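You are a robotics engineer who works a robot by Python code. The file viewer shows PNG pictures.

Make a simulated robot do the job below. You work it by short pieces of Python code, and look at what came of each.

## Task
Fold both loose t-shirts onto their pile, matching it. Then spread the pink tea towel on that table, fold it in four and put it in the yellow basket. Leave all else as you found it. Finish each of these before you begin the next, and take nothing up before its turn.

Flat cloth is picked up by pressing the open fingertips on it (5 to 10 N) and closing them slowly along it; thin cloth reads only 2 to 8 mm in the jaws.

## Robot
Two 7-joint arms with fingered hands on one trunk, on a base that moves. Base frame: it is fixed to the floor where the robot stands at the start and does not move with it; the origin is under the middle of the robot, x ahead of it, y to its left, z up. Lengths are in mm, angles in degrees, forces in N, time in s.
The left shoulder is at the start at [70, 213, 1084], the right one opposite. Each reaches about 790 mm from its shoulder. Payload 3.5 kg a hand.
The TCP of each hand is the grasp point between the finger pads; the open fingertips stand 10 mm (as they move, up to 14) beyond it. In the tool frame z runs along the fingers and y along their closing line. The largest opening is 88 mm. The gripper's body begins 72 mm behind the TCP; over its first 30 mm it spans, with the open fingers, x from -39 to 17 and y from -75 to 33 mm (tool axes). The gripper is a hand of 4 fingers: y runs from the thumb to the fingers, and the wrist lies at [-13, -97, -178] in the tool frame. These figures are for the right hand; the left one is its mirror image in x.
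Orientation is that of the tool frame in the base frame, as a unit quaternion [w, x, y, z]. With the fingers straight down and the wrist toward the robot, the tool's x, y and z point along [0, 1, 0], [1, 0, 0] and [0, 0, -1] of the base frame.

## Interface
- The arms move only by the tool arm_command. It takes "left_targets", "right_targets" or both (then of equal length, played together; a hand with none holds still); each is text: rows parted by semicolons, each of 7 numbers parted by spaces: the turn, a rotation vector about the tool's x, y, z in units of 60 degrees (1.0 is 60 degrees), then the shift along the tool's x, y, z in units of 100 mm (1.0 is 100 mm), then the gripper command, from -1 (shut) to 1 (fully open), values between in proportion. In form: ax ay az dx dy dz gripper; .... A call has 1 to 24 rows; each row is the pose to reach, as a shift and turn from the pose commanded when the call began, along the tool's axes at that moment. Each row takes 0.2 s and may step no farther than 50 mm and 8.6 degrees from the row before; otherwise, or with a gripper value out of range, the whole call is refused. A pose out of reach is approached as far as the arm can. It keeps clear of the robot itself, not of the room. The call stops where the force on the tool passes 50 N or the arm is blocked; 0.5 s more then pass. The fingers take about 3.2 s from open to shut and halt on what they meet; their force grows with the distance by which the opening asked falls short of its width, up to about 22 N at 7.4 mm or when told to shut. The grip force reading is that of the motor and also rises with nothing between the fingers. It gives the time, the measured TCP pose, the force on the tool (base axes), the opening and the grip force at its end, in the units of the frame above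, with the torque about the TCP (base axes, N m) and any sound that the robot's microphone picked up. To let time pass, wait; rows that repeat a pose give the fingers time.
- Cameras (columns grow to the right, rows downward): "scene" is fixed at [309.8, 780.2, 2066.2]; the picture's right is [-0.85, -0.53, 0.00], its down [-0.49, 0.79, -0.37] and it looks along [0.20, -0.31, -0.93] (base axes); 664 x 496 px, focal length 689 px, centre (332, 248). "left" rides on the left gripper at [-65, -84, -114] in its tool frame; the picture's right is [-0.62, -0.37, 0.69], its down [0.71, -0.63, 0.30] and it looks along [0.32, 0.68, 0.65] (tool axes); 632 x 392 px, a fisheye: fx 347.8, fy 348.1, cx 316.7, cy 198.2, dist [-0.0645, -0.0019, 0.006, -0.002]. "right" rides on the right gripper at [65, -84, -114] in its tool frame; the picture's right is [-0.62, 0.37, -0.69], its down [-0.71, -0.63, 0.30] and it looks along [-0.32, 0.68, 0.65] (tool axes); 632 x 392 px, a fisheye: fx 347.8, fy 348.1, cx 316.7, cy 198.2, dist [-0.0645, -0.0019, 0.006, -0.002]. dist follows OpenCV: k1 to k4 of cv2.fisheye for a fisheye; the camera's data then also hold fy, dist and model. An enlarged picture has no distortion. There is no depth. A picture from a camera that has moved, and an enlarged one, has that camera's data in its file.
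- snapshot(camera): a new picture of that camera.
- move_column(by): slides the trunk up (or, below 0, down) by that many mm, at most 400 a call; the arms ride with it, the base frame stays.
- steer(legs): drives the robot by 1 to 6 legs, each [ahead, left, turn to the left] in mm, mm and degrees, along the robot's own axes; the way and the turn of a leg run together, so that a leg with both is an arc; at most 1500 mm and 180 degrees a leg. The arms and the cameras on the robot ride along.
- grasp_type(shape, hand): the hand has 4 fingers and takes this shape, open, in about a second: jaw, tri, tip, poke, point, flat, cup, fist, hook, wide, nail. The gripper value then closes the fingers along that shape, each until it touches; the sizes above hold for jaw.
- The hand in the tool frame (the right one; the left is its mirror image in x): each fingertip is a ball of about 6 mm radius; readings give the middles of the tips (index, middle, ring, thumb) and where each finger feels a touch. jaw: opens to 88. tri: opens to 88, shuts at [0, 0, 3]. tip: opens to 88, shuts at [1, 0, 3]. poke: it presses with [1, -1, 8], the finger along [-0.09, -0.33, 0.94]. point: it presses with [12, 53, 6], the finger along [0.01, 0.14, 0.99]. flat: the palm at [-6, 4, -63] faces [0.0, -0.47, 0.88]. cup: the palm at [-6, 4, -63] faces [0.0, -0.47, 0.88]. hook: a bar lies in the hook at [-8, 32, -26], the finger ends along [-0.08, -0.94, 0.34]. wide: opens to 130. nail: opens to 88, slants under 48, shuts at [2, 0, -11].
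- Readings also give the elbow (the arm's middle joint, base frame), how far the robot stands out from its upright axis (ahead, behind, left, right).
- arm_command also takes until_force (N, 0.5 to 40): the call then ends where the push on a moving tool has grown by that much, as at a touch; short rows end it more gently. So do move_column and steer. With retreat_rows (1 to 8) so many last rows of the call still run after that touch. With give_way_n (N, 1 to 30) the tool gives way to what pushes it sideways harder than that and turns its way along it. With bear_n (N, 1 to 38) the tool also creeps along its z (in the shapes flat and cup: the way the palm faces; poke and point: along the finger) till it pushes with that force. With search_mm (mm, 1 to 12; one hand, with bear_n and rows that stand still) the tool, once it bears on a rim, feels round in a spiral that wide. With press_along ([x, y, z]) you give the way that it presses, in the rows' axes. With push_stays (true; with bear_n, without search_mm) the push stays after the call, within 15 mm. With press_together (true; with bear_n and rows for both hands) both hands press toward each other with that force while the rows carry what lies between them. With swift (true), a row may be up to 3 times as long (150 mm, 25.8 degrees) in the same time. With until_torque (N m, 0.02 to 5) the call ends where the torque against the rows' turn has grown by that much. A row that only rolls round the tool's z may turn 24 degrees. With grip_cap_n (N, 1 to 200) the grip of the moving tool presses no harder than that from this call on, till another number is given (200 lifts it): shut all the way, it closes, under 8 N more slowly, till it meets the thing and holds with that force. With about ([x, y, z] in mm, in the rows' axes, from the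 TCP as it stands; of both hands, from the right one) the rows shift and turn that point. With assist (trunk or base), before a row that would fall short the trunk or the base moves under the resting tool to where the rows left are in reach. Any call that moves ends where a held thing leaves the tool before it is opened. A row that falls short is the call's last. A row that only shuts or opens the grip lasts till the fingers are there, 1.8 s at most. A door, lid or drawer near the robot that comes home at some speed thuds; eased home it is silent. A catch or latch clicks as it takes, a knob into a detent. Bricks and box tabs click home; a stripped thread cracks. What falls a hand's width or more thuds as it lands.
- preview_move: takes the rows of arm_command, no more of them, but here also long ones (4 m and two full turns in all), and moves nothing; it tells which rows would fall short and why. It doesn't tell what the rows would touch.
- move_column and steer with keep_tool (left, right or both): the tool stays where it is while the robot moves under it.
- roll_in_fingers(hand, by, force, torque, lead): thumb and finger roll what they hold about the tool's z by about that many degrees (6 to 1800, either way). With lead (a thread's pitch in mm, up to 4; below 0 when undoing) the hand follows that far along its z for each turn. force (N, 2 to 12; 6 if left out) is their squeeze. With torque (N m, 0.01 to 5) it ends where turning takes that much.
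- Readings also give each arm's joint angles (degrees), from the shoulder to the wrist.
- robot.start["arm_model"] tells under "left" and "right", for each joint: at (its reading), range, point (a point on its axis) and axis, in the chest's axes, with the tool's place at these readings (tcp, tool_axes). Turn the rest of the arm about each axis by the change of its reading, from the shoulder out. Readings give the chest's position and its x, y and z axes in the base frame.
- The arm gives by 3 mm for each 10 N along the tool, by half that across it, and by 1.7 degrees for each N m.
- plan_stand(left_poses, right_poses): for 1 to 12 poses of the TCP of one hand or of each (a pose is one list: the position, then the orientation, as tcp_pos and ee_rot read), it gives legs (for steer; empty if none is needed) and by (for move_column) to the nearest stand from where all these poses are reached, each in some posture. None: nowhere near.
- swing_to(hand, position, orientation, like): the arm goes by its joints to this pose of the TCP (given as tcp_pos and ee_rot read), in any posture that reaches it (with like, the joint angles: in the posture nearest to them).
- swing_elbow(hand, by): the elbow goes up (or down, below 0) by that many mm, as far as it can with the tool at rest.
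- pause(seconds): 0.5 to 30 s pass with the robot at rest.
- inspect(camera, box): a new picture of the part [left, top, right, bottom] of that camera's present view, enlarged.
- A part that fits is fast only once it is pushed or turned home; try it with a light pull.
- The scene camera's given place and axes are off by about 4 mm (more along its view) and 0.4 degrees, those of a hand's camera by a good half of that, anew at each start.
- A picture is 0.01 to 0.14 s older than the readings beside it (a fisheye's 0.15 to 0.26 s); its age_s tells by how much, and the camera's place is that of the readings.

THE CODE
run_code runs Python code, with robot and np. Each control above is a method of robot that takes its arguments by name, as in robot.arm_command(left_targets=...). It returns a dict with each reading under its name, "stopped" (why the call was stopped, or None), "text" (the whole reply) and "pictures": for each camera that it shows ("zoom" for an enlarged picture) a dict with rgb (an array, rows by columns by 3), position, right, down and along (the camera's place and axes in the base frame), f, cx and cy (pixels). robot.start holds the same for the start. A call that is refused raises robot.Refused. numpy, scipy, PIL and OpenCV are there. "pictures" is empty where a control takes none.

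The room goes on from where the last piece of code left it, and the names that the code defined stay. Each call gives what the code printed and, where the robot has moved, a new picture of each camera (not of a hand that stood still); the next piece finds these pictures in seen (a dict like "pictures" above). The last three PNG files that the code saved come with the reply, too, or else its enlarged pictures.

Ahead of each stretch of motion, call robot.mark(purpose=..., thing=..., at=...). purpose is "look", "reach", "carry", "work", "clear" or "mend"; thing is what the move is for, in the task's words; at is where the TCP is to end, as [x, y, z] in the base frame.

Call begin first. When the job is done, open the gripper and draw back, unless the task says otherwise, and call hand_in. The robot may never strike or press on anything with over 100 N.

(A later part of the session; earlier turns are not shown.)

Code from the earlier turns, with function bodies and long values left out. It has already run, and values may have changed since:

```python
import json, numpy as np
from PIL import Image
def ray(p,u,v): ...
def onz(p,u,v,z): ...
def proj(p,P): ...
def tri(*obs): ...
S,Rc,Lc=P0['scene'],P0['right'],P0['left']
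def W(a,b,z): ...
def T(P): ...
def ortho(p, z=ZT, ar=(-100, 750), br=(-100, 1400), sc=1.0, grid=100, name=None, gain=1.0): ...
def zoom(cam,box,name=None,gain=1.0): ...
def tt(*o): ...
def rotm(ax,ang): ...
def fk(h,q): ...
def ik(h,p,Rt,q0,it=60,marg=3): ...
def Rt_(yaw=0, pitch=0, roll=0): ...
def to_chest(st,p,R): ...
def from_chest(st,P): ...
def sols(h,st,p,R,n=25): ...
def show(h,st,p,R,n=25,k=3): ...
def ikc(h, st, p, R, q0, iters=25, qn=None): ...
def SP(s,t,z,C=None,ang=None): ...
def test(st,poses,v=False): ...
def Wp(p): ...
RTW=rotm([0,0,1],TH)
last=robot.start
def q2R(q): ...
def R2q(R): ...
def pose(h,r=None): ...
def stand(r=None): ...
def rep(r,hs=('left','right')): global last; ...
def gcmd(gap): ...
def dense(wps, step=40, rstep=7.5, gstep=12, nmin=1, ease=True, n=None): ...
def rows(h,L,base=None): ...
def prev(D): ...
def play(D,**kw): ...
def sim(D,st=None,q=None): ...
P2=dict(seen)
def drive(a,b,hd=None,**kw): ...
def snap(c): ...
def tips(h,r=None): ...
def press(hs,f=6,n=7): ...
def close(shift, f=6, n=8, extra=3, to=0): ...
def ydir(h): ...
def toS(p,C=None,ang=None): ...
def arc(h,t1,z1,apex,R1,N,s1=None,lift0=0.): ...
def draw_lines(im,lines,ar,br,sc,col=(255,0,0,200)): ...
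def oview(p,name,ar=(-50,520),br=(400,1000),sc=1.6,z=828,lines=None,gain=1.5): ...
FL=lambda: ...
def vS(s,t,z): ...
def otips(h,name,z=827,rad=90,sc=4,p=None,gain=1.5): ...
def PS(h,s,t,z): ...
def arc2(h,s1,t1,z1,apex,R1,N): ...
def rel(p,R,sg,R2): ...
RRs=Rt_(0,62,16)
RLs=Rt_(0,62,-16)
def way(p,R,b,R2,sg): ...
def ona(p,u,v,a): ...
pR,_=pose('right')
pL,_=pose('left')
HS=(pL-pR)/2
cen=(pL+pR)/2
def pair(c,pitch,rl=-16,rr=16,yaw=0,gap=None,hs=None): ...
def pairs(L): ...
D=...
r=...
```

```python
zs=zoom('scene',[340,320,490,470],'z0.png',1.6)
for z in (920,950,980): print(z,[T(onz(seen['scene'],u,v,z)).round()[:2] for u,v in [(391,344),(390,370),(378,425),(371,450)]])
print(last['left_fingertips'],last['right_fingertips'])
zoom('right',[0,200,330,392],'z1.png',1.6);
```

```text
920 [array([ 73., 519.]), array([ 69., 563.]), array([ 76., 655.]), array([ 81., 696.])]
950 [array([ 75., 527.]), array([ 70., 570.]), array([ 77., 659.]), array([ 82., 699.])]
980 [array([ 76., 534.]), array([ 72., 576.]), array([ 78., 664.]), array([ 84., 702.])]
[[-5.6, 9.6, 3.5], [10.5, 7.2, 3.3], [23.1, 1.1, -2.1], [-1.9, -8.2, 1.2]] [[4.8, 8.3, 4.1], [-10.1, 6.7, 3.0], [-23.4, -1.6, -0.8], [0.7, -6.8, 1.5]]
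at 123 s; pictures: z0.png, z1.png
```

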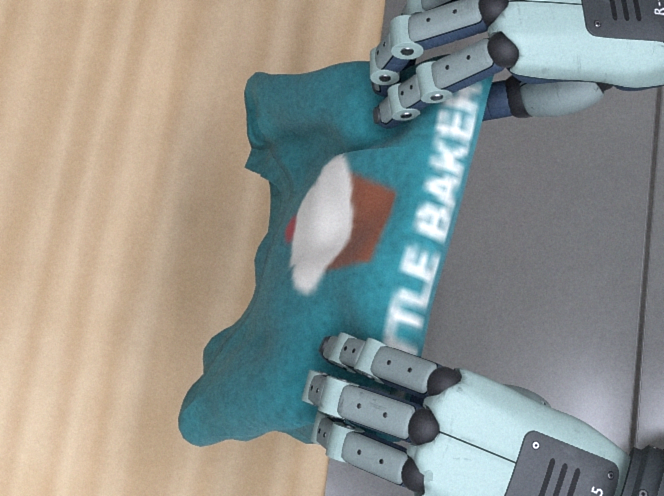

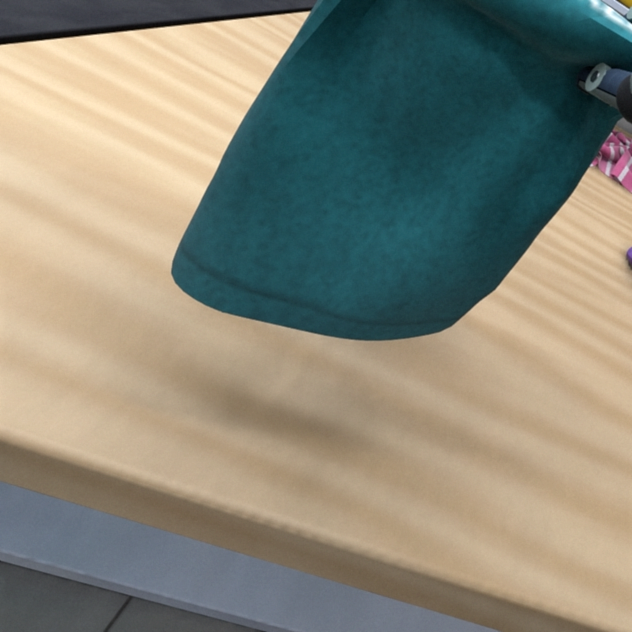

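```python
zr=zoom('right',[0,200,330,392]); zl=zoom('left',[302,200,632,392],'z0.png',1.6)
for uv in [(172,272),(220,313),(380,340),(450,328),(495,292)]:
    print(uv,[ona(zr,*uv,a) for a in (20,40,60)])
o,d=ray(zr,100,575); o=T(o); d=RTW.T@d; print([(o+d*(z-o[2])/d[2]).round() for z in (600,400,200)])
```

```text
(172, 272) [array([ 20., 687., 890.]), array([ 40., 699., 859.]), array([ 60., 711., 827.])]
(220, 313) [array([ 20., 657., 880.]), array([ 40., 665., 847.]), array([ 60., 673., 813.])]
(380, 340) [array([ 20., 579., 902.]), array([ 40., 577., 872.]), array([ 60., 575., 842.])]
(450, 328) [array([ 20., 550., 926.]), array([ 40., 544., 899.]), array([ 60., 538., 872.])]
(495, 292) [array([ 20., 540., 958.]), array([ 40., 533., 935.]), array([ 60., 526., 912.])]
[array([ 58., 642., 600.]), array([130., 659., 400.]), array([201., 676., 200.])]
at 125 s; pictures: z0.png
```

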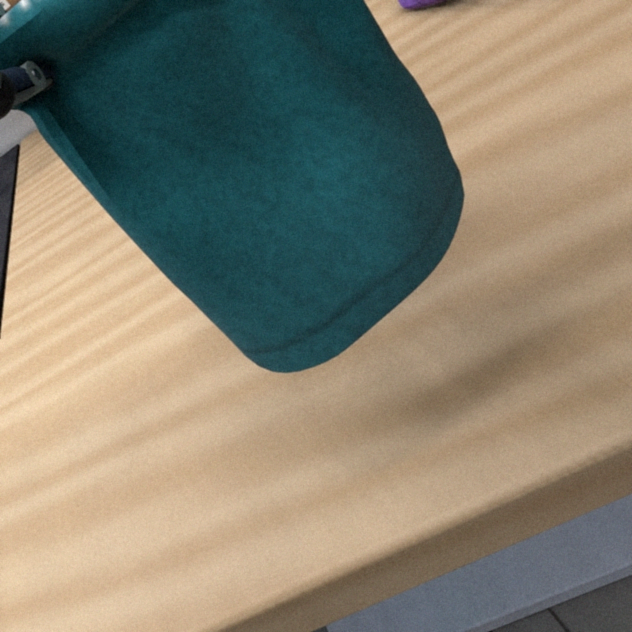

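```python
A=[(172,272),(185,293),(220,313),(300,331),(380,340),(420,336),(450,328)]
B=[(250,358),(268,369),(290,372),(320,365),(360,337),(410,295),(445,252),(460,220),(464,195)]
for uv in A:
    best=min([(tri((zr,*uv),(zl,*(np.array(B[i])*(1-f)+np.array(B[i+1])*f)))[1][0],i,f) for i in range(len(B)-1) for f in np.linspace(0,1,11)])
    _,i,f=best; print(uv,best,tt((zr,*uv),(zl,*(np.array(B[i])*(1-f)+np.array(B[i+1])*f))))
for uv in B: print(uv,[ona(zl,*uv,a) for a in (0,20,40)])
```

```text
(172, 272) (0.6, 2, np.float64(0.8)) (array([ -6., 672., 933.]), [0.6, 0.6])
(185, 293) (1.9, 2, np.float64(0.9)) (array([ 14., 673., 896.]), [1.9, 1.9])
(220, 313) (1.9, 2, np.float64(1.0)) (array([ 72., 677., 797.]), [1.9, 1.9])
(300, 331) (0.2, 4, np.float64(0.30000000000000004)) (array([ 87., 628., 781.]), [0.2, 0.2])
(380, 340) (0.1, 5, np.float64(0.8)) (array([ 67., 574., 831.]), [0.1, 0.1])
(420, 336) (0.2, 6, np.float64(0.9)) (array([ 65., 552., 849.]), [0.2, 0.2])
(450, 328) (0.9, 7, np.float64(1.0)) (array([ 73., 534., 853.]), [0.9, 0.9])
(250, 358) [array([ -0., 692., 943.]), array([ 20., 698., 912.]), array([ 40., 703., 881.])]
(268, 369) [array([  0., 689., 934.]), array([ 20., 694., 902.]), array([ 40., 699., 869.])]
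(290, 372) [array([  0., 682., 927.]), array([ 20., 686., 894.]), array([ 40., 690., 861.])]
(320, 365) [array([  0., 670., 923.]), array([ 20., 672., 889.]), array([ 40., 674., 855.])]
(360, 337) [array([  0., 648., 925.]), array([ 20., 647., 892.]), array([ 40., 645., 858.])]
(410, 295) [array([  0., 621., 931.]), array([ 20., 615., 898.]), array([ 40., 609., 865.])]
(445, 252) [array([  0., 599., 939.]), array([ 20., 590., 908.]), array([ 40., 580., 876.])]
(460, 220) [array([  0., 587., 948.]), array([ 20., 575., 918.]), array([ 40., 564., 888.])]
(464, 195) [array([  0., 580., 956.]), array([ 20., 567., 927.]), array([ 40., 555., 899.])]
at 125 s; pictures: none, as the robot has not moved
```

```python
r=rep(robot.move_column(by=-85,keep_tool='both'))
r=drive(-190,208)
oview(snap('scene'),'o1.png',br=(-50,300),ar=(300,700),z=856,sc=2.2)
```

```text
t 126.6 stopped None stand [-569.1  733.8   -3.6 1100.8]
  left [  26.6  687.3 1104.1] y [ 0.71 -0.05  0.7 ] z [ 0.67 -0.25 -0.7 ] F [ 0.8  0.2 -0.3] gap 2.7 gf 22.1 q [106, 22, 96, 107, 66, 61, -21] elb [-207. 1007. 1183.]
  right [  14.6  566.1 1104.6] y [ 0.71 -0.04  0.7 ] z [ 0.68  0.31 -0.67] F [-0.2 -1.3  0. ] gap 0.9 gf 21.4 q [85, 55, 115, 120, 36, 44, -58] elb [-337.  277. 1097.]
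t 130.5 stopped None stand [-196.1  216.4   -3.6 1101. ]
  left [ 399.4  171.3 1104.4] y [ 0.71 -0.05  0.7 ] z [ 0.67 -0.25 -0.7 ] F [ 0.9 -0.  -0.5] gap 2.7 gf 21.5 q [106, 22, 96, 107, 66, 61, -21] elb [ 166.  489. 1184.]
  right [ 387.6   50.2 1105.2] y [ 0.71 -0.04  0.7 ] z [ 0.68  0.3  -0.67] F [ 0.  -1.3 -0.1] gap 0.9 gf 21.8 q [85, 55, 115, 120, 36, 44, -58] elb [  38. -241. 1097.]
at 131 s; pictures: scene, right, left, o1.png
```

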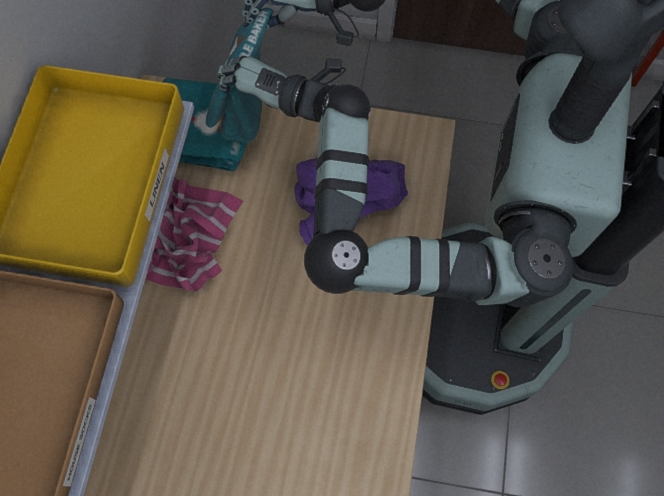

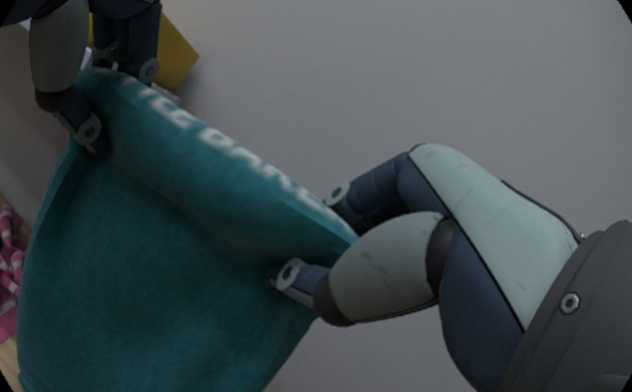

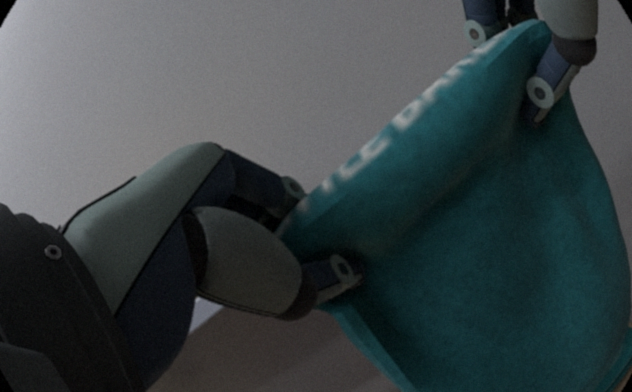

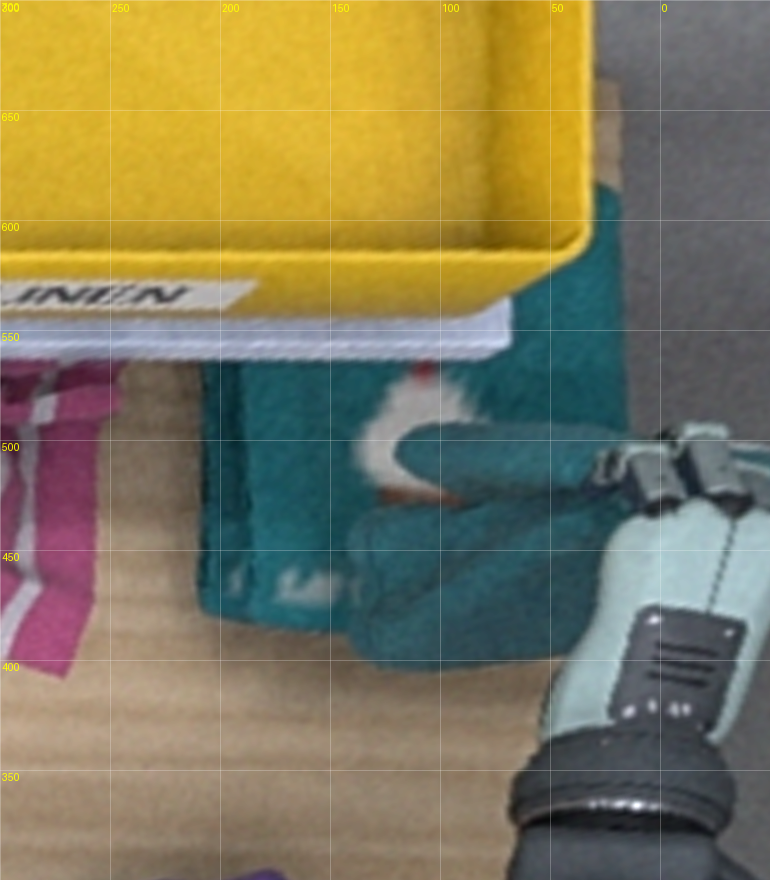

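```python
HS=np.array([2.,61.,0])
W1=[pair([480,104,1085],52,-7,24),pair([570,103,1066],60,-5,26),pair([622,103,1052],62,-5,26)]
W2=[pair([622,103,1030],60,-6,25),pair([575,103,1005],55,-9,22),pair([510,103,955],46,-13,18),pair([462,103,900],39,-15,16),pair([444,103,874],36,-16,16)]
D=dense(pairs(W1+W2),step=30)
r=prev(D); sim(D)
```

```text
preview N 17 : every row is in reach
left fingertips at the last pose, as now bent (base frame): [[864.0, 303.0, 876.0], [859.0, 317.0, 873.0], [849.0, 328.0, 869.0], [850.0, 302.0, 867.0]]
right fingertips at the last pose, as now bent (base frame): [[901.0, 200.0, 876.0], [908.0, 187.0, 873.0], [907.0, 172.0, 868.0], [891.0, 191.0, 868.0]]
left 0 [ 410.  170. 1102.] [107.  22.  92. 104.  58.  61. -27.] elb [ 162.  487. 1186.] wr [ 223.  227. 1153.] e 0 m 26
left 4 [ 524.  164. 1076.] [108.  10.  66.  77.  18.  59. -46.] elb [ 170.  429. 1181.] wr [ 325.  196. 1095.] e 0 m 33
left 8 [ 623.  164. 1026.] [ 88.  -8.  61.  24.  -5.  34. -61.] elb [ 167.  336. 1079.] wr [ 423.  196. 1032.] e 0 m 15
left 12 [512. 164. 955.] [ 91.  16.  70.  78.  -1.  55. -63.] elb [ 179.  457. 1097.] wr [ 322.  216. 1003.] e 0 m 39
left 16 [446. 164. 874.] [ 85.  20.  70.  90.   0.  59. -60.] elb [ 173.  481. 1066.] wr [269. 225. 953.] e 0 m 43
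right 0 [ 400.   49. 1102.] [ 86.  55. 109. 116.  27.  42. -64.] elb [  35. -239. 1099.] wr [ 213.  -17. 1146.] e 0 m 28
right 4 [ 521.   42. 1076.] [ 83.  42.  96.  82.  -6.  16. -83.] elb [  83. -193. 1076.] wr [ 337.  -44. 1084.] e 0 m 51
right 8 [ 619.   42. 1026.] [ 79.  13.  97.  26. -15. -13. -84.] elb [ 143.  -60. 1048.] wr [ 435.  -44. 1022.] e 0 m 24
right 12 [508.  42. 955.] [ 80.  41.  85.  84. -10.  25. -82.] elb [  83. -189. 1055.] wr [ 321.  -25. 1000.] e 0 m 60
right 16 [442.  42. 874.] [ 77.  47.  79.  97.  -8.  34. -80.] elb [  60. -210. 1044.] wr [265. -19. 953.] e 0 m 47
at 133 s; pictures: scene
```

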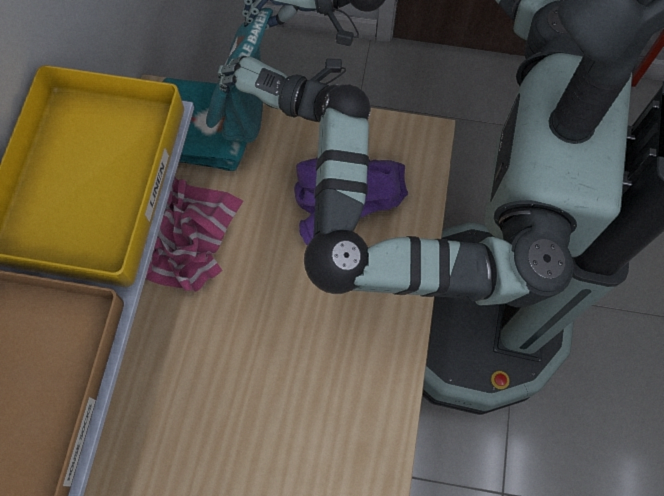

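```python
D=dense(pairs(W1),step=28)
r=play(D)
zr=zoom('right',[0,200,330,392],'z0.png',1.8); zl=zoom('left',[302,200,632,392],'z1.png',1.8)
```

```text
t 136.0 stopped None stand [-196.   216.2   -3.6 1101.1]
  left [ 624.8  162.2 1051.1] y [ 0.47 -0.    0.88] z [ 0.88 -0.09 -0.47] F [ 0.5 -0.  -0.3] gap 1.9 gf 22.1 q [98, -8, 47, 34, 5, 41, -42] elb [ 174.  342. 1119.]
  right [ 620.3   41.8 1050.9] y [ 0.47 -0.    0.88] z [ 0.79  0.44 -0.42] F [ 0.  -1.7  0.2] gap 0.0 gf 21.9 q [78, 18, 104, 37, -12, -10, -91] elb [ 142.  -86. 1050.]
  extra {"left joints allow a turn about the tool's z of": [60.0, -10.0], "right joints allow a turn about the tool's z of": [100.0, -10.0]}
at 137 s; pictures: scene, right, left, z0.png, z1.png
```

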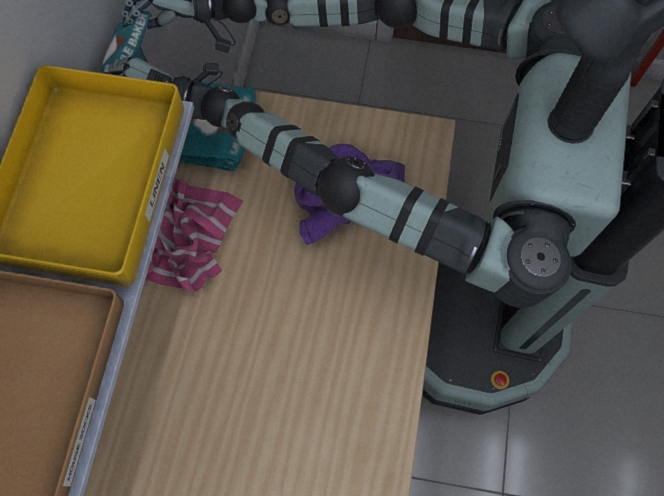

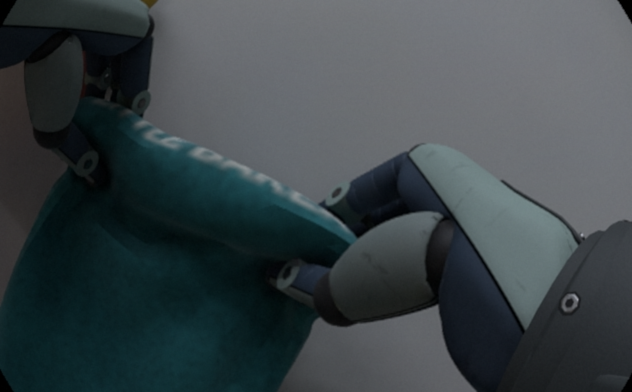

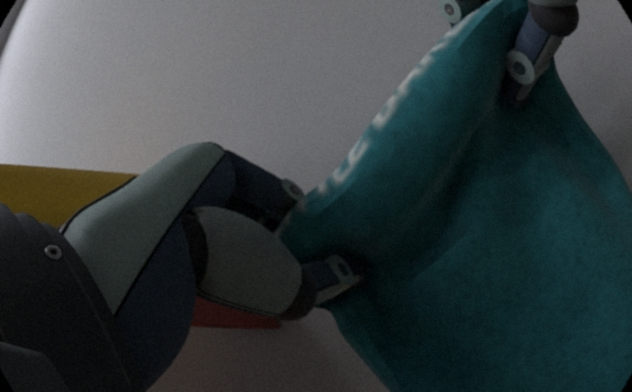

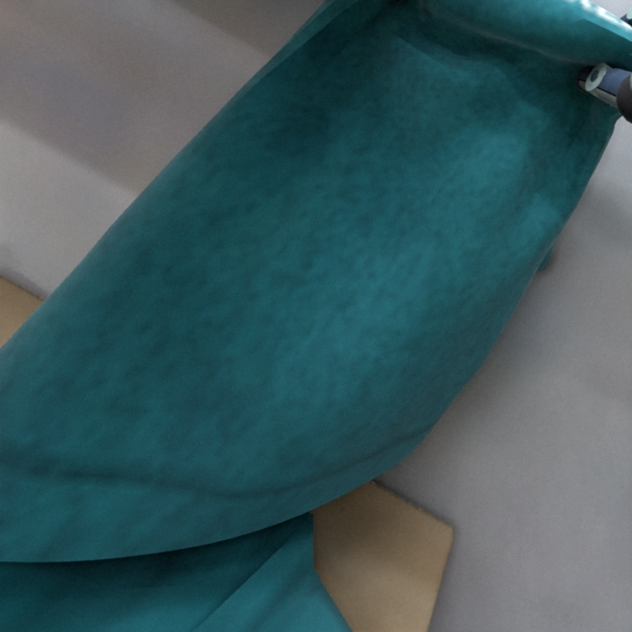

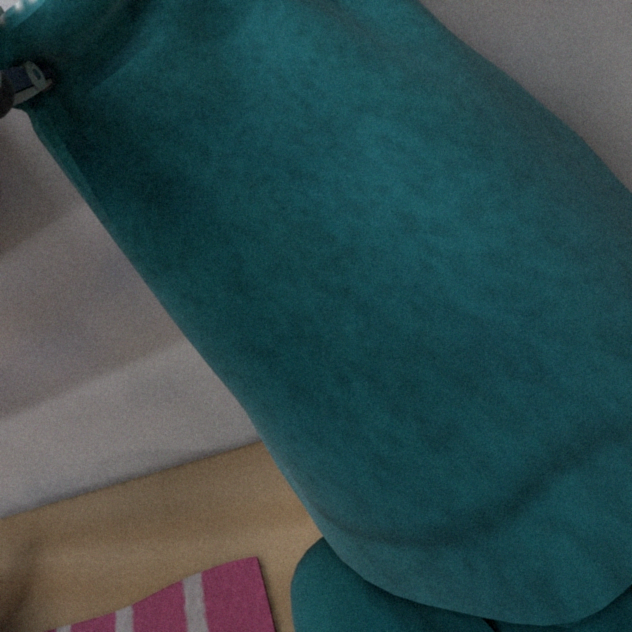

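```python
for uv in [(0,562),(150,553),(310,512),(400,465)]: print('hem r',uv,[T(onz(zr,*uv,z)).round()[:2] for z in (860,870,880)])
for uv in [(315,515),(318,570),(350,630)]: print('pile r',uv,T(onz(zr,*uv,853)).round())
print('table corner r',T(onz(zr,452,527,823)).round())
for uv in [(330,545),(420,605),(550,625),(630,575)]: print('hem l',uv,[T(onz(zl,*uv,z)).round()[:2] for z in (860,870,880)])
for uv in [(322,540),(292,590)]: print('pile l',uv,T(onz(zl,*uv,853)).round())
print('towel corner l',T(onz(zl,258,558,826)).round(),'table edge',T(onz(zl,260,443,825)).round())
```

```text
hem r (0, 562) [array([591., 115.]), array([584., 111.]), array([577., 108.])]
hem r (150, 553) [array([602.,  87.]), array([594.,  85.]), array([586.,  83.])]
hem r (310, 512) [array([621.,  53.]), array([613.,  53.]), array([604.,  53.])]
hem r (400, 465) [array([643.,  31.]), array([633.,  32.]), array([623.,  33.])]
pile r (315, 515) [627.  51. 853.]
pile r (318, 570) [618.  41. 853.]
pile r (350, 630) [612.  22. 853.]
table corner r [670. -10. 823.]
hem l (330, 545) [array([620., 186.]), array([612., 182.]), array([604., 178.])]
hem l (420, 605) [array([607., 168.]), array([600., 164.]), array([593., 161.])]
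hem l (550, 625) [array([603., 141.]), array([596., 139.]), array([589., 137.])]
hem l (630, 575) [array([608., 119.]), array([600., 118.]), array([593., 118.])]
pile l (322, 540) [627. 192. 853.]
pile l (292, 590) [618. 208. 853.]
towel corner l [648. 234. 826.] table edge [683. 219. 825.]
at 137 s; pictures: none, as the robot has not moved
```

```python
W2=[pair([633,103,1046],68,-5,26),pair([630,103,1036],66,-5,26),pair([590,103,1034],62,-7,24),pair([540,103,1018],56,-10,21),pair([490,103,984],50,-13,18),pair([452,103,935],45,-15,16),pair([434,103,888],40,-16,16)]
D=dense(pairs(W2),step=20)
r=prev(D)
if 'every row is in reach' in r['text']:
    r=play(D)
    zoom('scene',[140,50,290,190],'z0.png',1.5)
```

```text
preview N 15 : every row is in reach
left fingertips at the last pose, as now bent (base frame): [[853.0, 301.0, 891.0], [849.0, 315.0, 888.0], [839.0, 325.0, 884.0], [840.0, 300.0, 881.0]]
right fingertips at the last pose, as now bent (base frame): [[892.0, 196.0, 891.0], [899.0, 183.0, 888.0], [898.0, 168.0, 883.0], [883.0, 188.0, 882.0]]
t 141.1 stopped None stand [-196.   216.2   -3.6 1101. ]
  left [436.7 164.7 887.5] y [ 0.77 -0.    0.64] z [ 0.62 -0.27 -0.74] F [0.1 0.3 0.4] gap 1.5 gf 22.0 q [100, 13, 51, 96, 7, 65, -34] elb [ 183.  450. 1134.]
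  right [433.2  42.4 887.6] y [ 0.76 -0.    0.65] z [ 0.62  0.28 -0.73] F [-0.6 -1.   1.3] gap 0.0 gf 21.9 q [53, 48, 109, 103, -8, 34, -101] elb [  29. -214.  978.]
  extra {"left joints allow a turn about the tool's z of": [220.0, -140.0], "right joints allow a turn about the tool's z of": [130.0, -200.0]}
at 141 s; pictures: scene, right, left, z0.png
```

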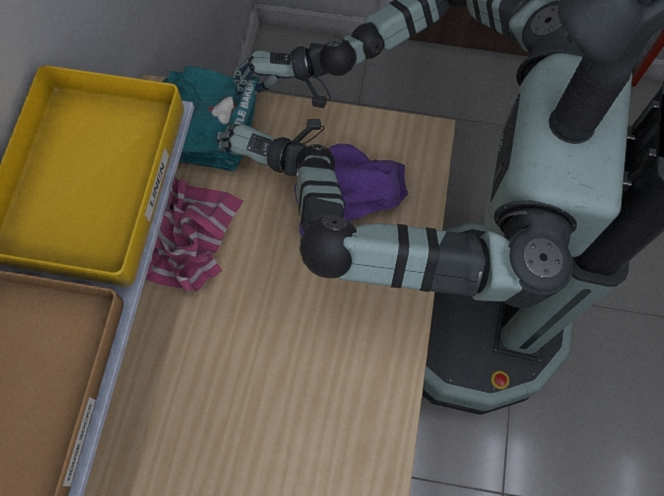

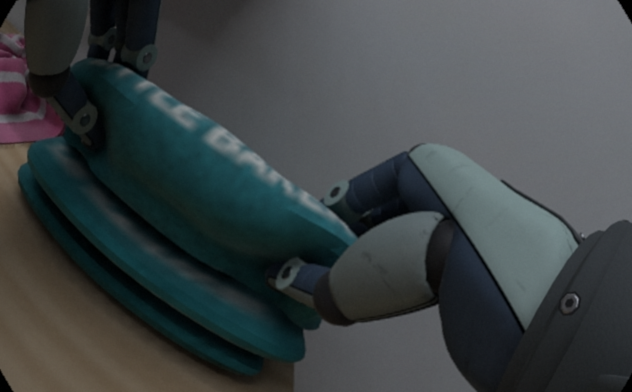

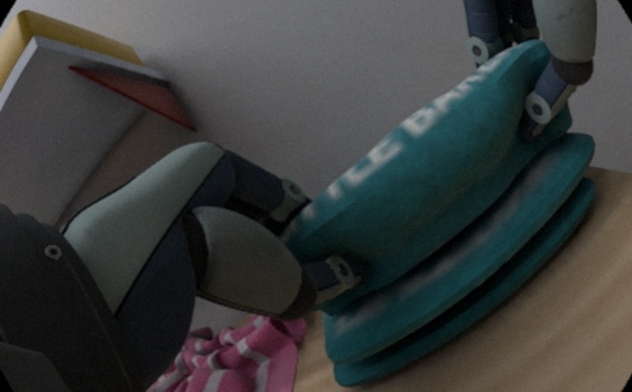

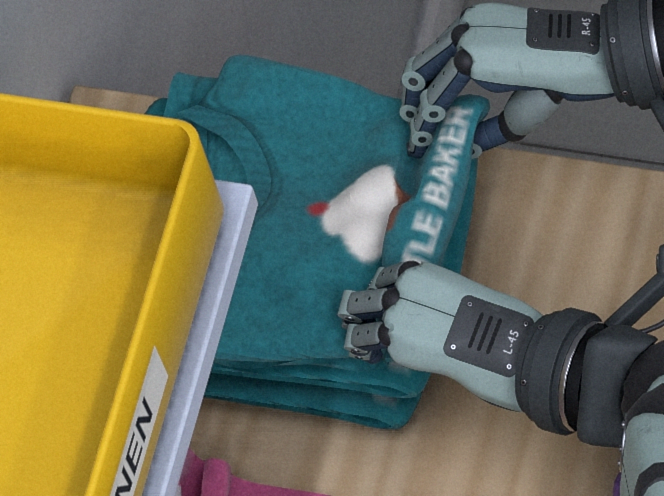

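```python
zs=zoom('scene',[140,50,290,190])
for nm,uv,z in [('hem R',(177,75),868),('shoulder R',(230,55),876),('pile R',(152,101),856),('cherry',(318,208),876),('side R',(390,95),876),('side L',(215,360),872),('side L2',(340,363),872),('fold R',(488,100),905),('fold mid',(450,215),905)]:
    print(nm,T(onz(zs,*uv,z)).round())
```

```text
hem R [601.   9. 868.]
shoulder R [571.  -5. 876.]
pile R [616.  21. 856.]
cherry [496.  89. 876.]
side R [472.   7. 876.]
side L [531. 192. 872.]
side L2 [462. 183. 872.]
fold R [408.  20. 905.]
fold mid [413.  98. 905.]
at 141 s; pictures: 155_zoom.png
```

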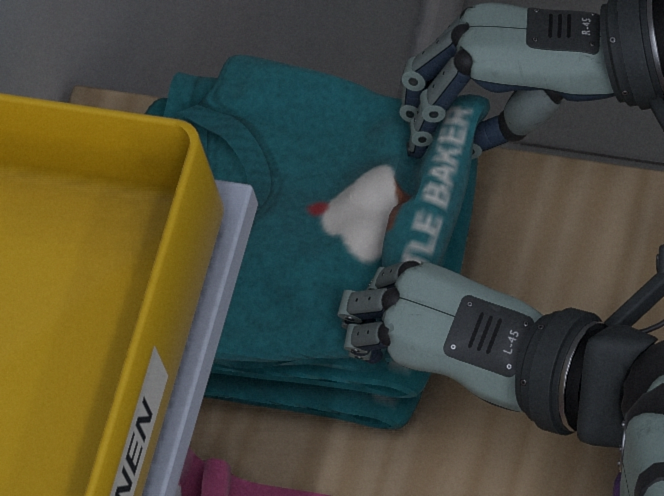

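```python
D=dense(pairs([pair([438,106,879],44),pair([454,114,877],45)]),step=7)
r=play(D)
zs=zoom('scene',[140,50,290,190],'z0.png',1.5)
```

```text
t 142.4 stopped None stand [-196.1  216.2   -3.6 1101. ]
  left [454.3 173.7 880.4] y [0.71 0.01 0.71] z [ 0.68 -0.28 -0.68] F [-1.4 -1.   4.4] gap 1.5 gf 21.8 q [102, 8, 40, 91, -4, 66, -33] elb [ 183.  427. 1139.]
  right [450.6  52.  880.6] y [ 0.7  -0.    0.71] z [ 0.68  0.28 -0.68] F [-2.9 -2.   5.2] gap 0.0 gf 22.3 q [52, 43, 106, 96, -18, 30, -107] elb [  40. -196.  964.]
  extra {"left joints allow a turn about the tool's z of": [220.0, -140.0], "right joints allow a turn about the tool's z of": [150.0, -200.0]}
at 143 s; pictures: scene, right, left, z0.png
```

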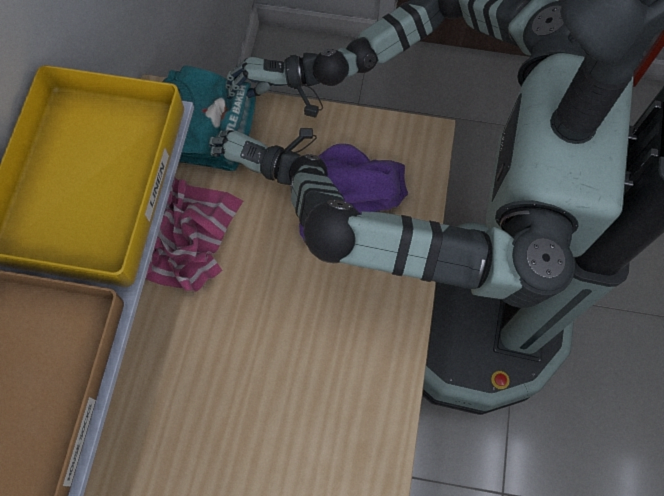

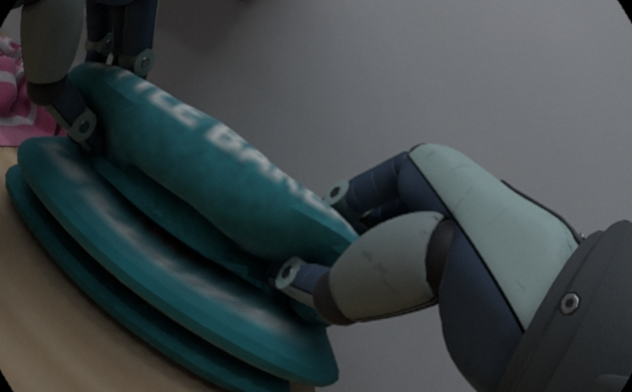

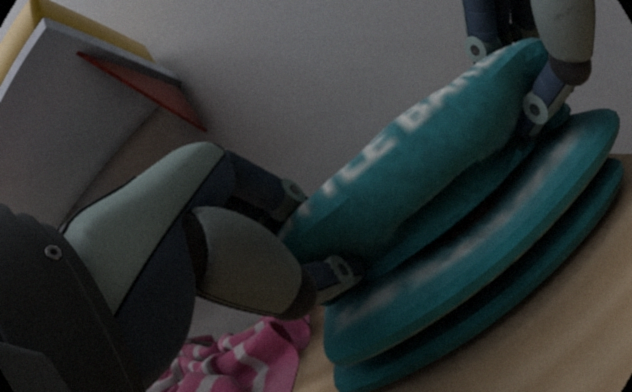

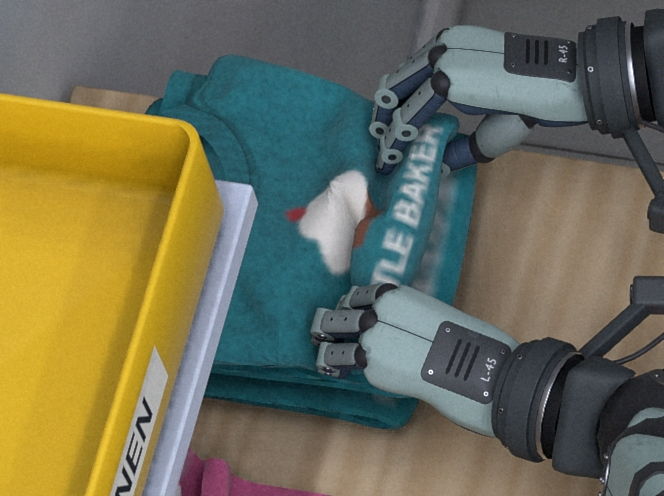

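```python
c=(pose('left')[0]+pose('right')[0])/2
robot.mark(purpose='clear',thing='teal t-shirt',at=Wp(c+[-90,-61,70]).round().tolist())
D=dense(pairs([pair(c+[-2,0,5],45,gap=0),pair(c+[8,0,28],45,gap=64),pair(c+[-45,0,30],45,gap=70),pair(c+[-95,0,70],40,gap=70)]),step=16,gstep=5.5)
r=play(D)
zs=zoom('scene',[140,50,290,190],'z0.png',1.5)
```

```text
t 148.7 stopped None stand [-196.   216.2   -3.6 1100.9]
  left [361.5 175.  947.3] y [ 0.77 -0.    0.64] z [ 0.62 -0.27 -0.74] F [ 0.7 -0.1 -0.1] gap 70.7 gf 0.0 q [90, 28, 79, 118, 23, 79, -47] elb [ 170.  516. 1095.]
  right [357.3  52.  948.1] y [0.77 0.   0.64] z [ 0.62  0.27 -0.74] F [-0.  -1.1  0.3] gap 70.4 gf 0.2 q [56, 58, 111, 126, -1, 49, -94] elb [ 1.000e+00 -2.480e+02  1.009e+03]
  extra {"left joints allow a turn about the tool's z of": [150.0, -60.0], "right joints allow a turn about the tool's z of": [80.0, -190.0]}
at 149 s; pictures: scene, right, left, z0.png
```

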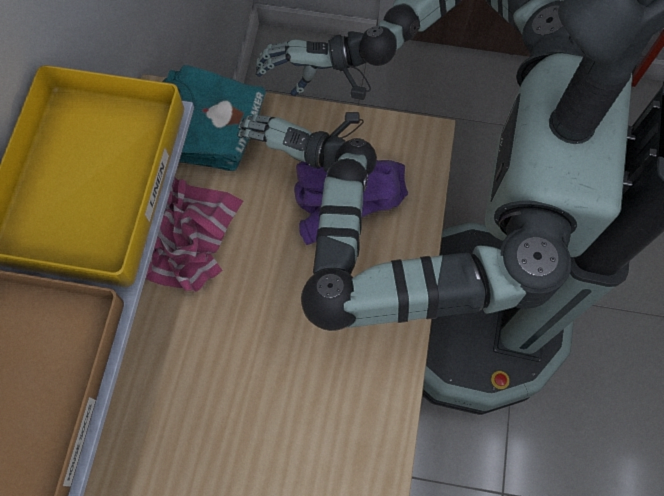

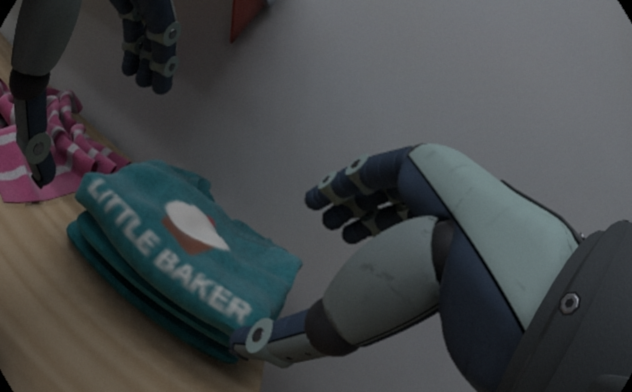

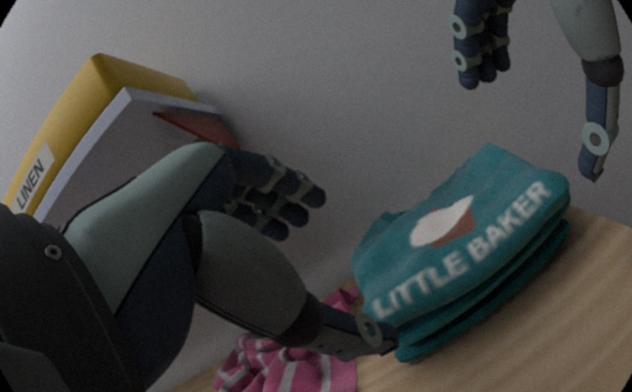

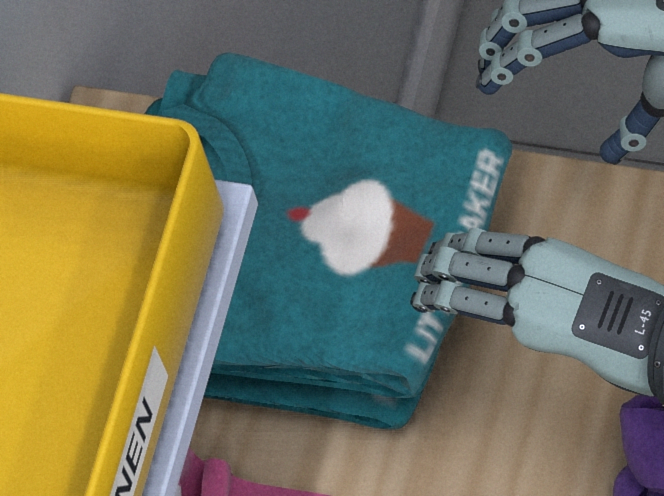

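```python
P9=dict(seen)
print('cherry',tt((zs,297,214),(seen['right'],167,207)))
print('R of BAKER',tt((zs,492,160),(seen['right'],240,312),(seen['left'],540,193)))
print('shoulder R',tt((zs,222,54),(seen['right'],302,262),(seen['left'],488,144)))
print('fold R',tt((zs,510,140),(seen['left'],568,182)))
def crop(p,box,k,gain=1.5):
    im=Image.fromarray(np.clip(p['rgb']*gain,0,255).astype(np.uint8)).crop(box); return im.resize((im.width*k,im.height*k),Image.LANCZOS)
crop(S,(280,130,420,260),6,1.7).save('o1.png')
crop(Rc,(0,25,150,255),4,1.7).save('o2.png')
crop(P2['left'],(320,35,550,335),3,1.7).save('o3.png')
```

```text
cherry (array([490., 125., 889.]), [21.3, 21.3])
R of BAKER (array([403.,  50., 885.]), [3.3, 1.7, 3.8])
shoulder R (array([573.,   2., 884.]), [1.1, 0.7, 1.7])
fold R (array([396.,  31., 880.]), [2.1, 2.1])
at 149 s; pictures: o1.png, o2.png, o3.png
```

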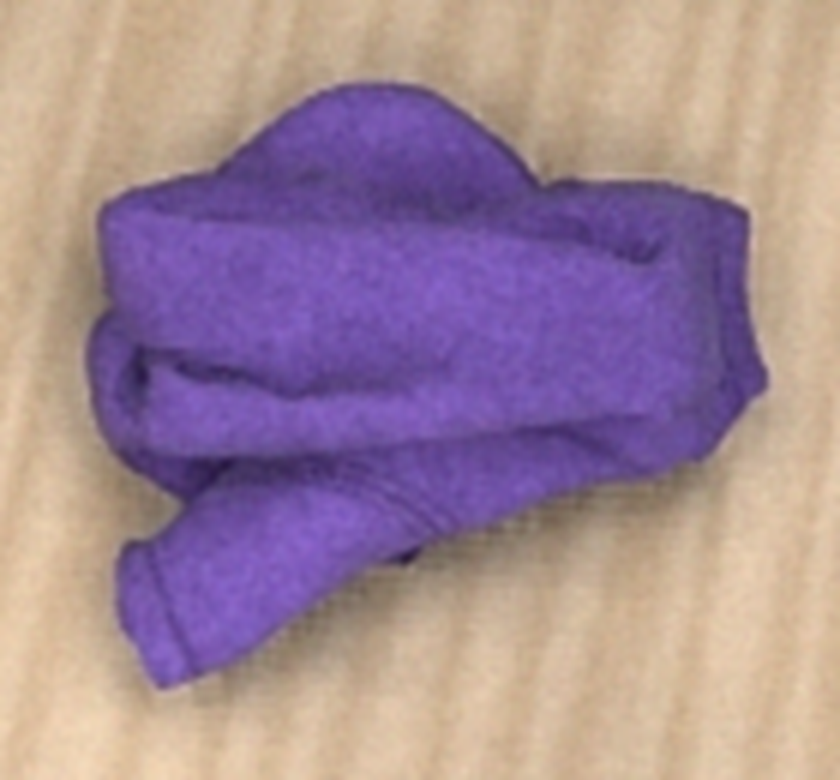

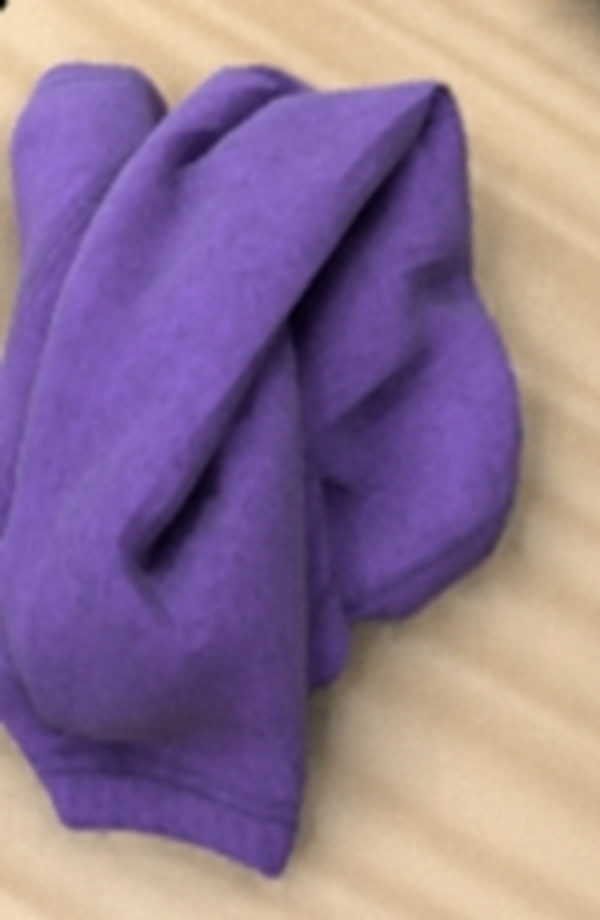

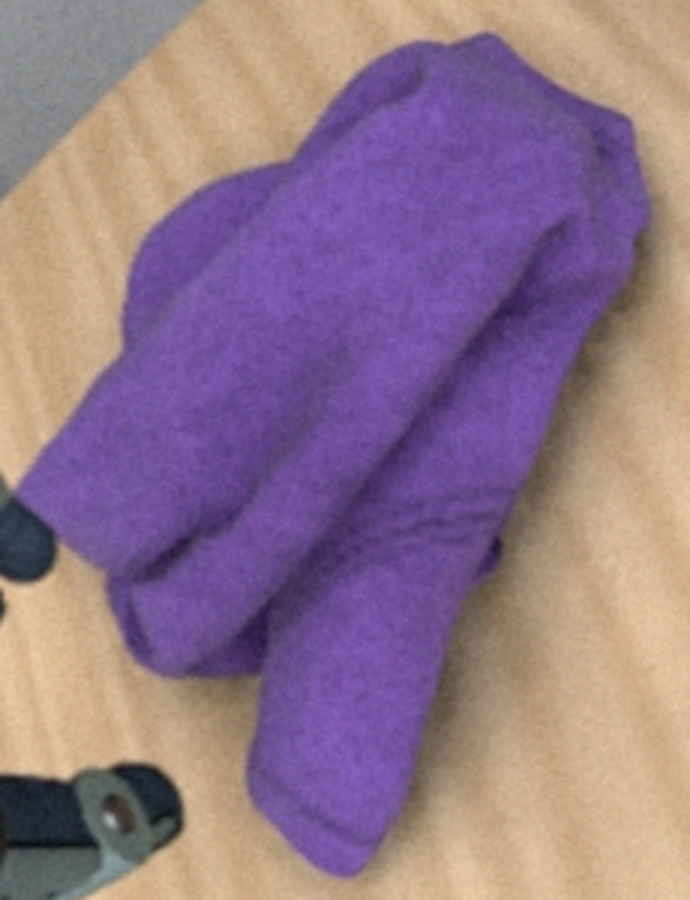

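```python
print('seam',tt((S,354,218),(P2['left'],486,205)))
print('sleeve tip',tt((S,307,244),(P2['left'],436,326)))
print('neck L',tt((S,408,194),(Rc,17,231),(P2['left'],530,75)))
print('neck R',tt((S,405,164),(Rc,68,244),(P2['left'],483,46)))
print('peak',tt((S,297,165),(Rc,110,46),(P2['left'],326,200)))
print('bit',tt((S,348,224),(P2['left'],486,224)))
robot.mark(purpose='reach',thing='purple t-shirt',at=W(195,270,845).round().tolist())
D=dense({'left':[(np.array([300,230,985]),Rt_(-25,20,-8),64),(np.array([200,290,950]),Rt_(-54,0,0),60)],'right':[(np.array([300,10,990]),Rt_(25,22,8),60),(np.array([190,-20,1000]),Rt_(60,5,0),50)]},step=30)
r=prev(D)
if 'every row is in reach' in r['text']:
    r=play(D)
    zl=zoom('left',[300,60,600,392],'z0.png',1.6); zr=zoom('right',[60,60,400,392],'z1.png',1.6)
```

```text
seam (array([173., 276., 862.]), [3.5, 3.5])
sleeve tip (array([254., 337., 847.]), [1.9, 1.9])
neck L (array([ 74., 188., 820.]), [4.5, 5.4, 2.8])
neck R (array([ 89., 124., 822.]), [6.0, 6.4, 3.4])
peak (array([298., 190., 875.]), [5.2, 6.6, 3.1])
bit (array([183., 285., 851.]), [3.0, 3.0])
preview N 10 : every row is in reach
left fingertips at the last pose, as now bent (base frame): [[609.0, 302.0, 947.0], [617.0, 314.0, 946.0], [624.0, 326.0, 950.0], [541.0, 349.0, 947.0]]
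right fingertips at the last pose, as now bent (base frame): [[686.0, 80.0, 1001.0], [701.0, 78.0, 1001.0], [714.0, 76.0, 1003.0], [681.0, -3.0, 994.0]]
t 151.1 stopped None stand [-196.   216.2   -3.6 1101.1]
  left [199.3 289.5 949.8] y [ 0.59 -0.81  0.  ] z [ 0. -0. -1.] F [ 0.1 -0.1  0.6] gap 62.7 gf 0.1 q [98, 53, 104, 137, 70, 3, -53] elb [  99.  628. 1138.]
  right [ 189.7  -19.2 1000.4] y [0.5  0.86 0.09] z [ 0.04  0.08 -1.  ] F [-0.2 -0.3 -0.1] gap 52.0 gf 0.1 q [93, 74, 117, 125, 70, -24, -90] elb [ -49. -284. 1121.]
  extra {"left joints allow a turn about the tool's z of": [90.0, -240.0], "right joints allow a turn about the tool's z of": [60.0, -60.0]}
at 151 s; pictures: scene, right, left, z0.png, z1.png
```

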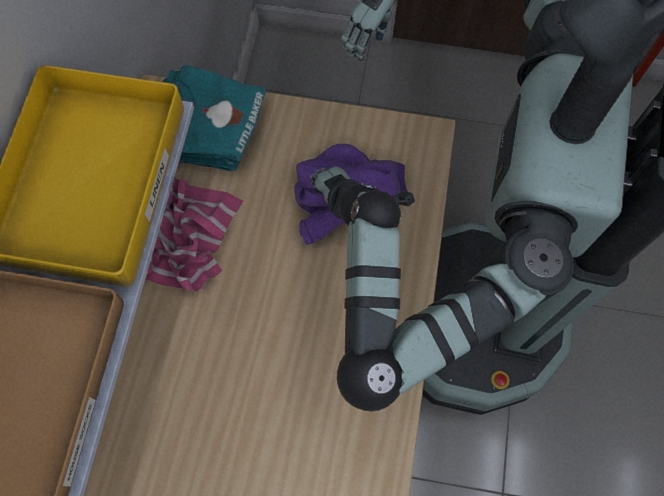

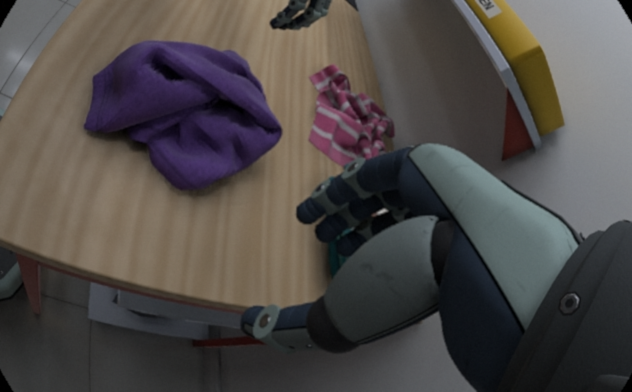

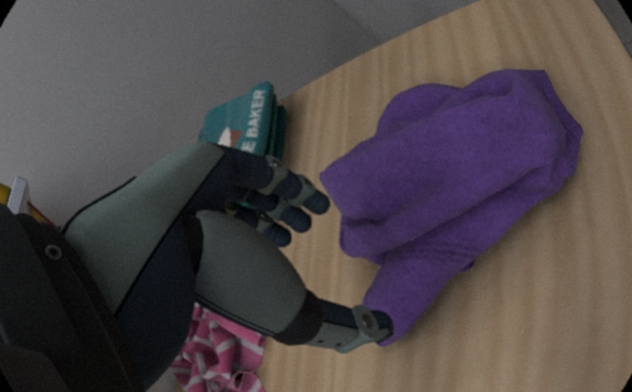

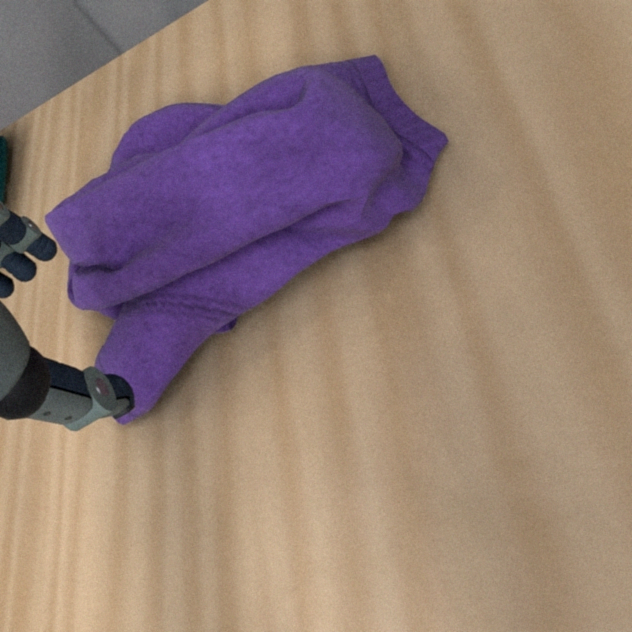

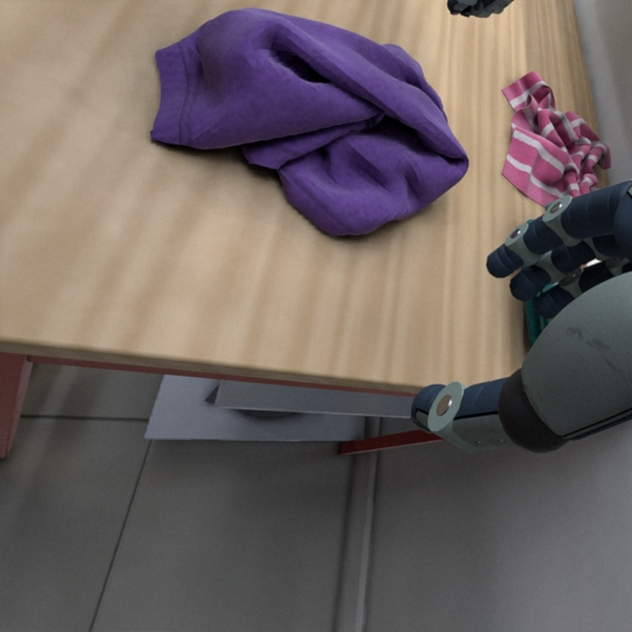

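```python
RL=Rt_(-54,0,-4)
D=dense({'left':[(np.array([209,289,885]),RL,58),(np.array([209,289,840]),RL,58)]},step=22)
r=play(D)
zl=zoom('left',[240,150,480,390],'z0.png',1.7)
print(tips('left').round())
```

```text
t 152.7 stopped None stand [-196.   216.2   -3.6 1100.8]
  left [209.  289.6 840.7] y [ 0.59 -0.81 -0.  ] z [-0.06 -0.04 -1.  ] F [-0.  -0.1  2.3] gap 58.1 gf 0.0 q [80, 55, 96, 130, 55, 16, -72] elb [  92.  636. 1072.]
  extra {"left joints allow a turn about the tool's z of": [150.0, -250.0]}
[[226. 258. 837.]
 [237. 266. 837.]
 [248. 274. 839.]
 [188. 319. 839.]]
at 153 s; pictures: scene, left, z0.png
```

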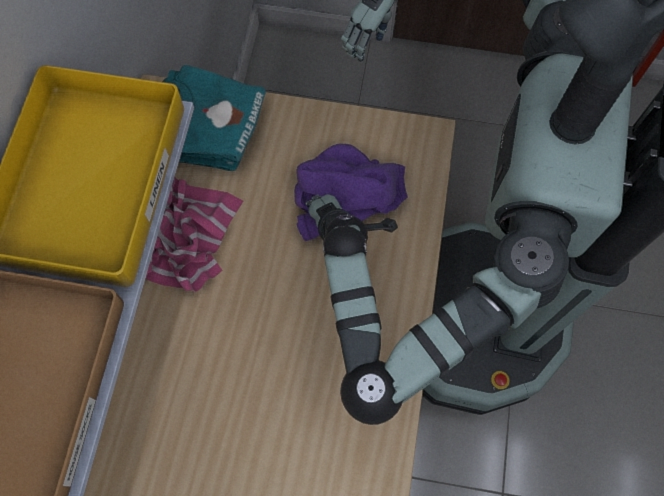

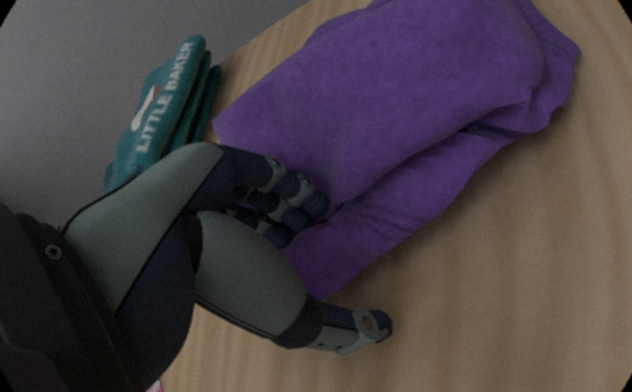

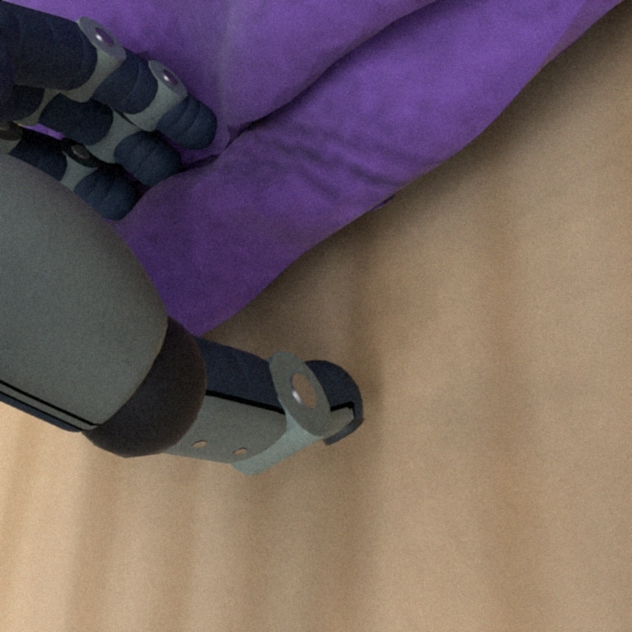

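```python
for uv in [(210,330),(290,262),(385,200),(480,135),(130,215),(240,140),(300,160)]:
    print(uv,[T(onz(zl,*uv,z)).round()[:2] for z in (830,842)])
zs=zoom('scene',[270,130,420,260],'z1.png',1.6)
```

```text
(210, 330) [array([221., 304.]), array([211., 306.])]
(290, 262) [array([201., 291.]), array([193., 294.])]
(385, 200) [array([179., 280.]), array([173., 284.])]
(480, 135) [array([160., 269.]), array([155., 274.])]
(130, 215) [array([252., 275.]), array([239., 280.])]
(240, 140) [array([217., 260.]), array([207., 266.])]
(300, 160) [array([199., 268.]), array([191., 273.])]
at 153 s; pictures: z1.png
```

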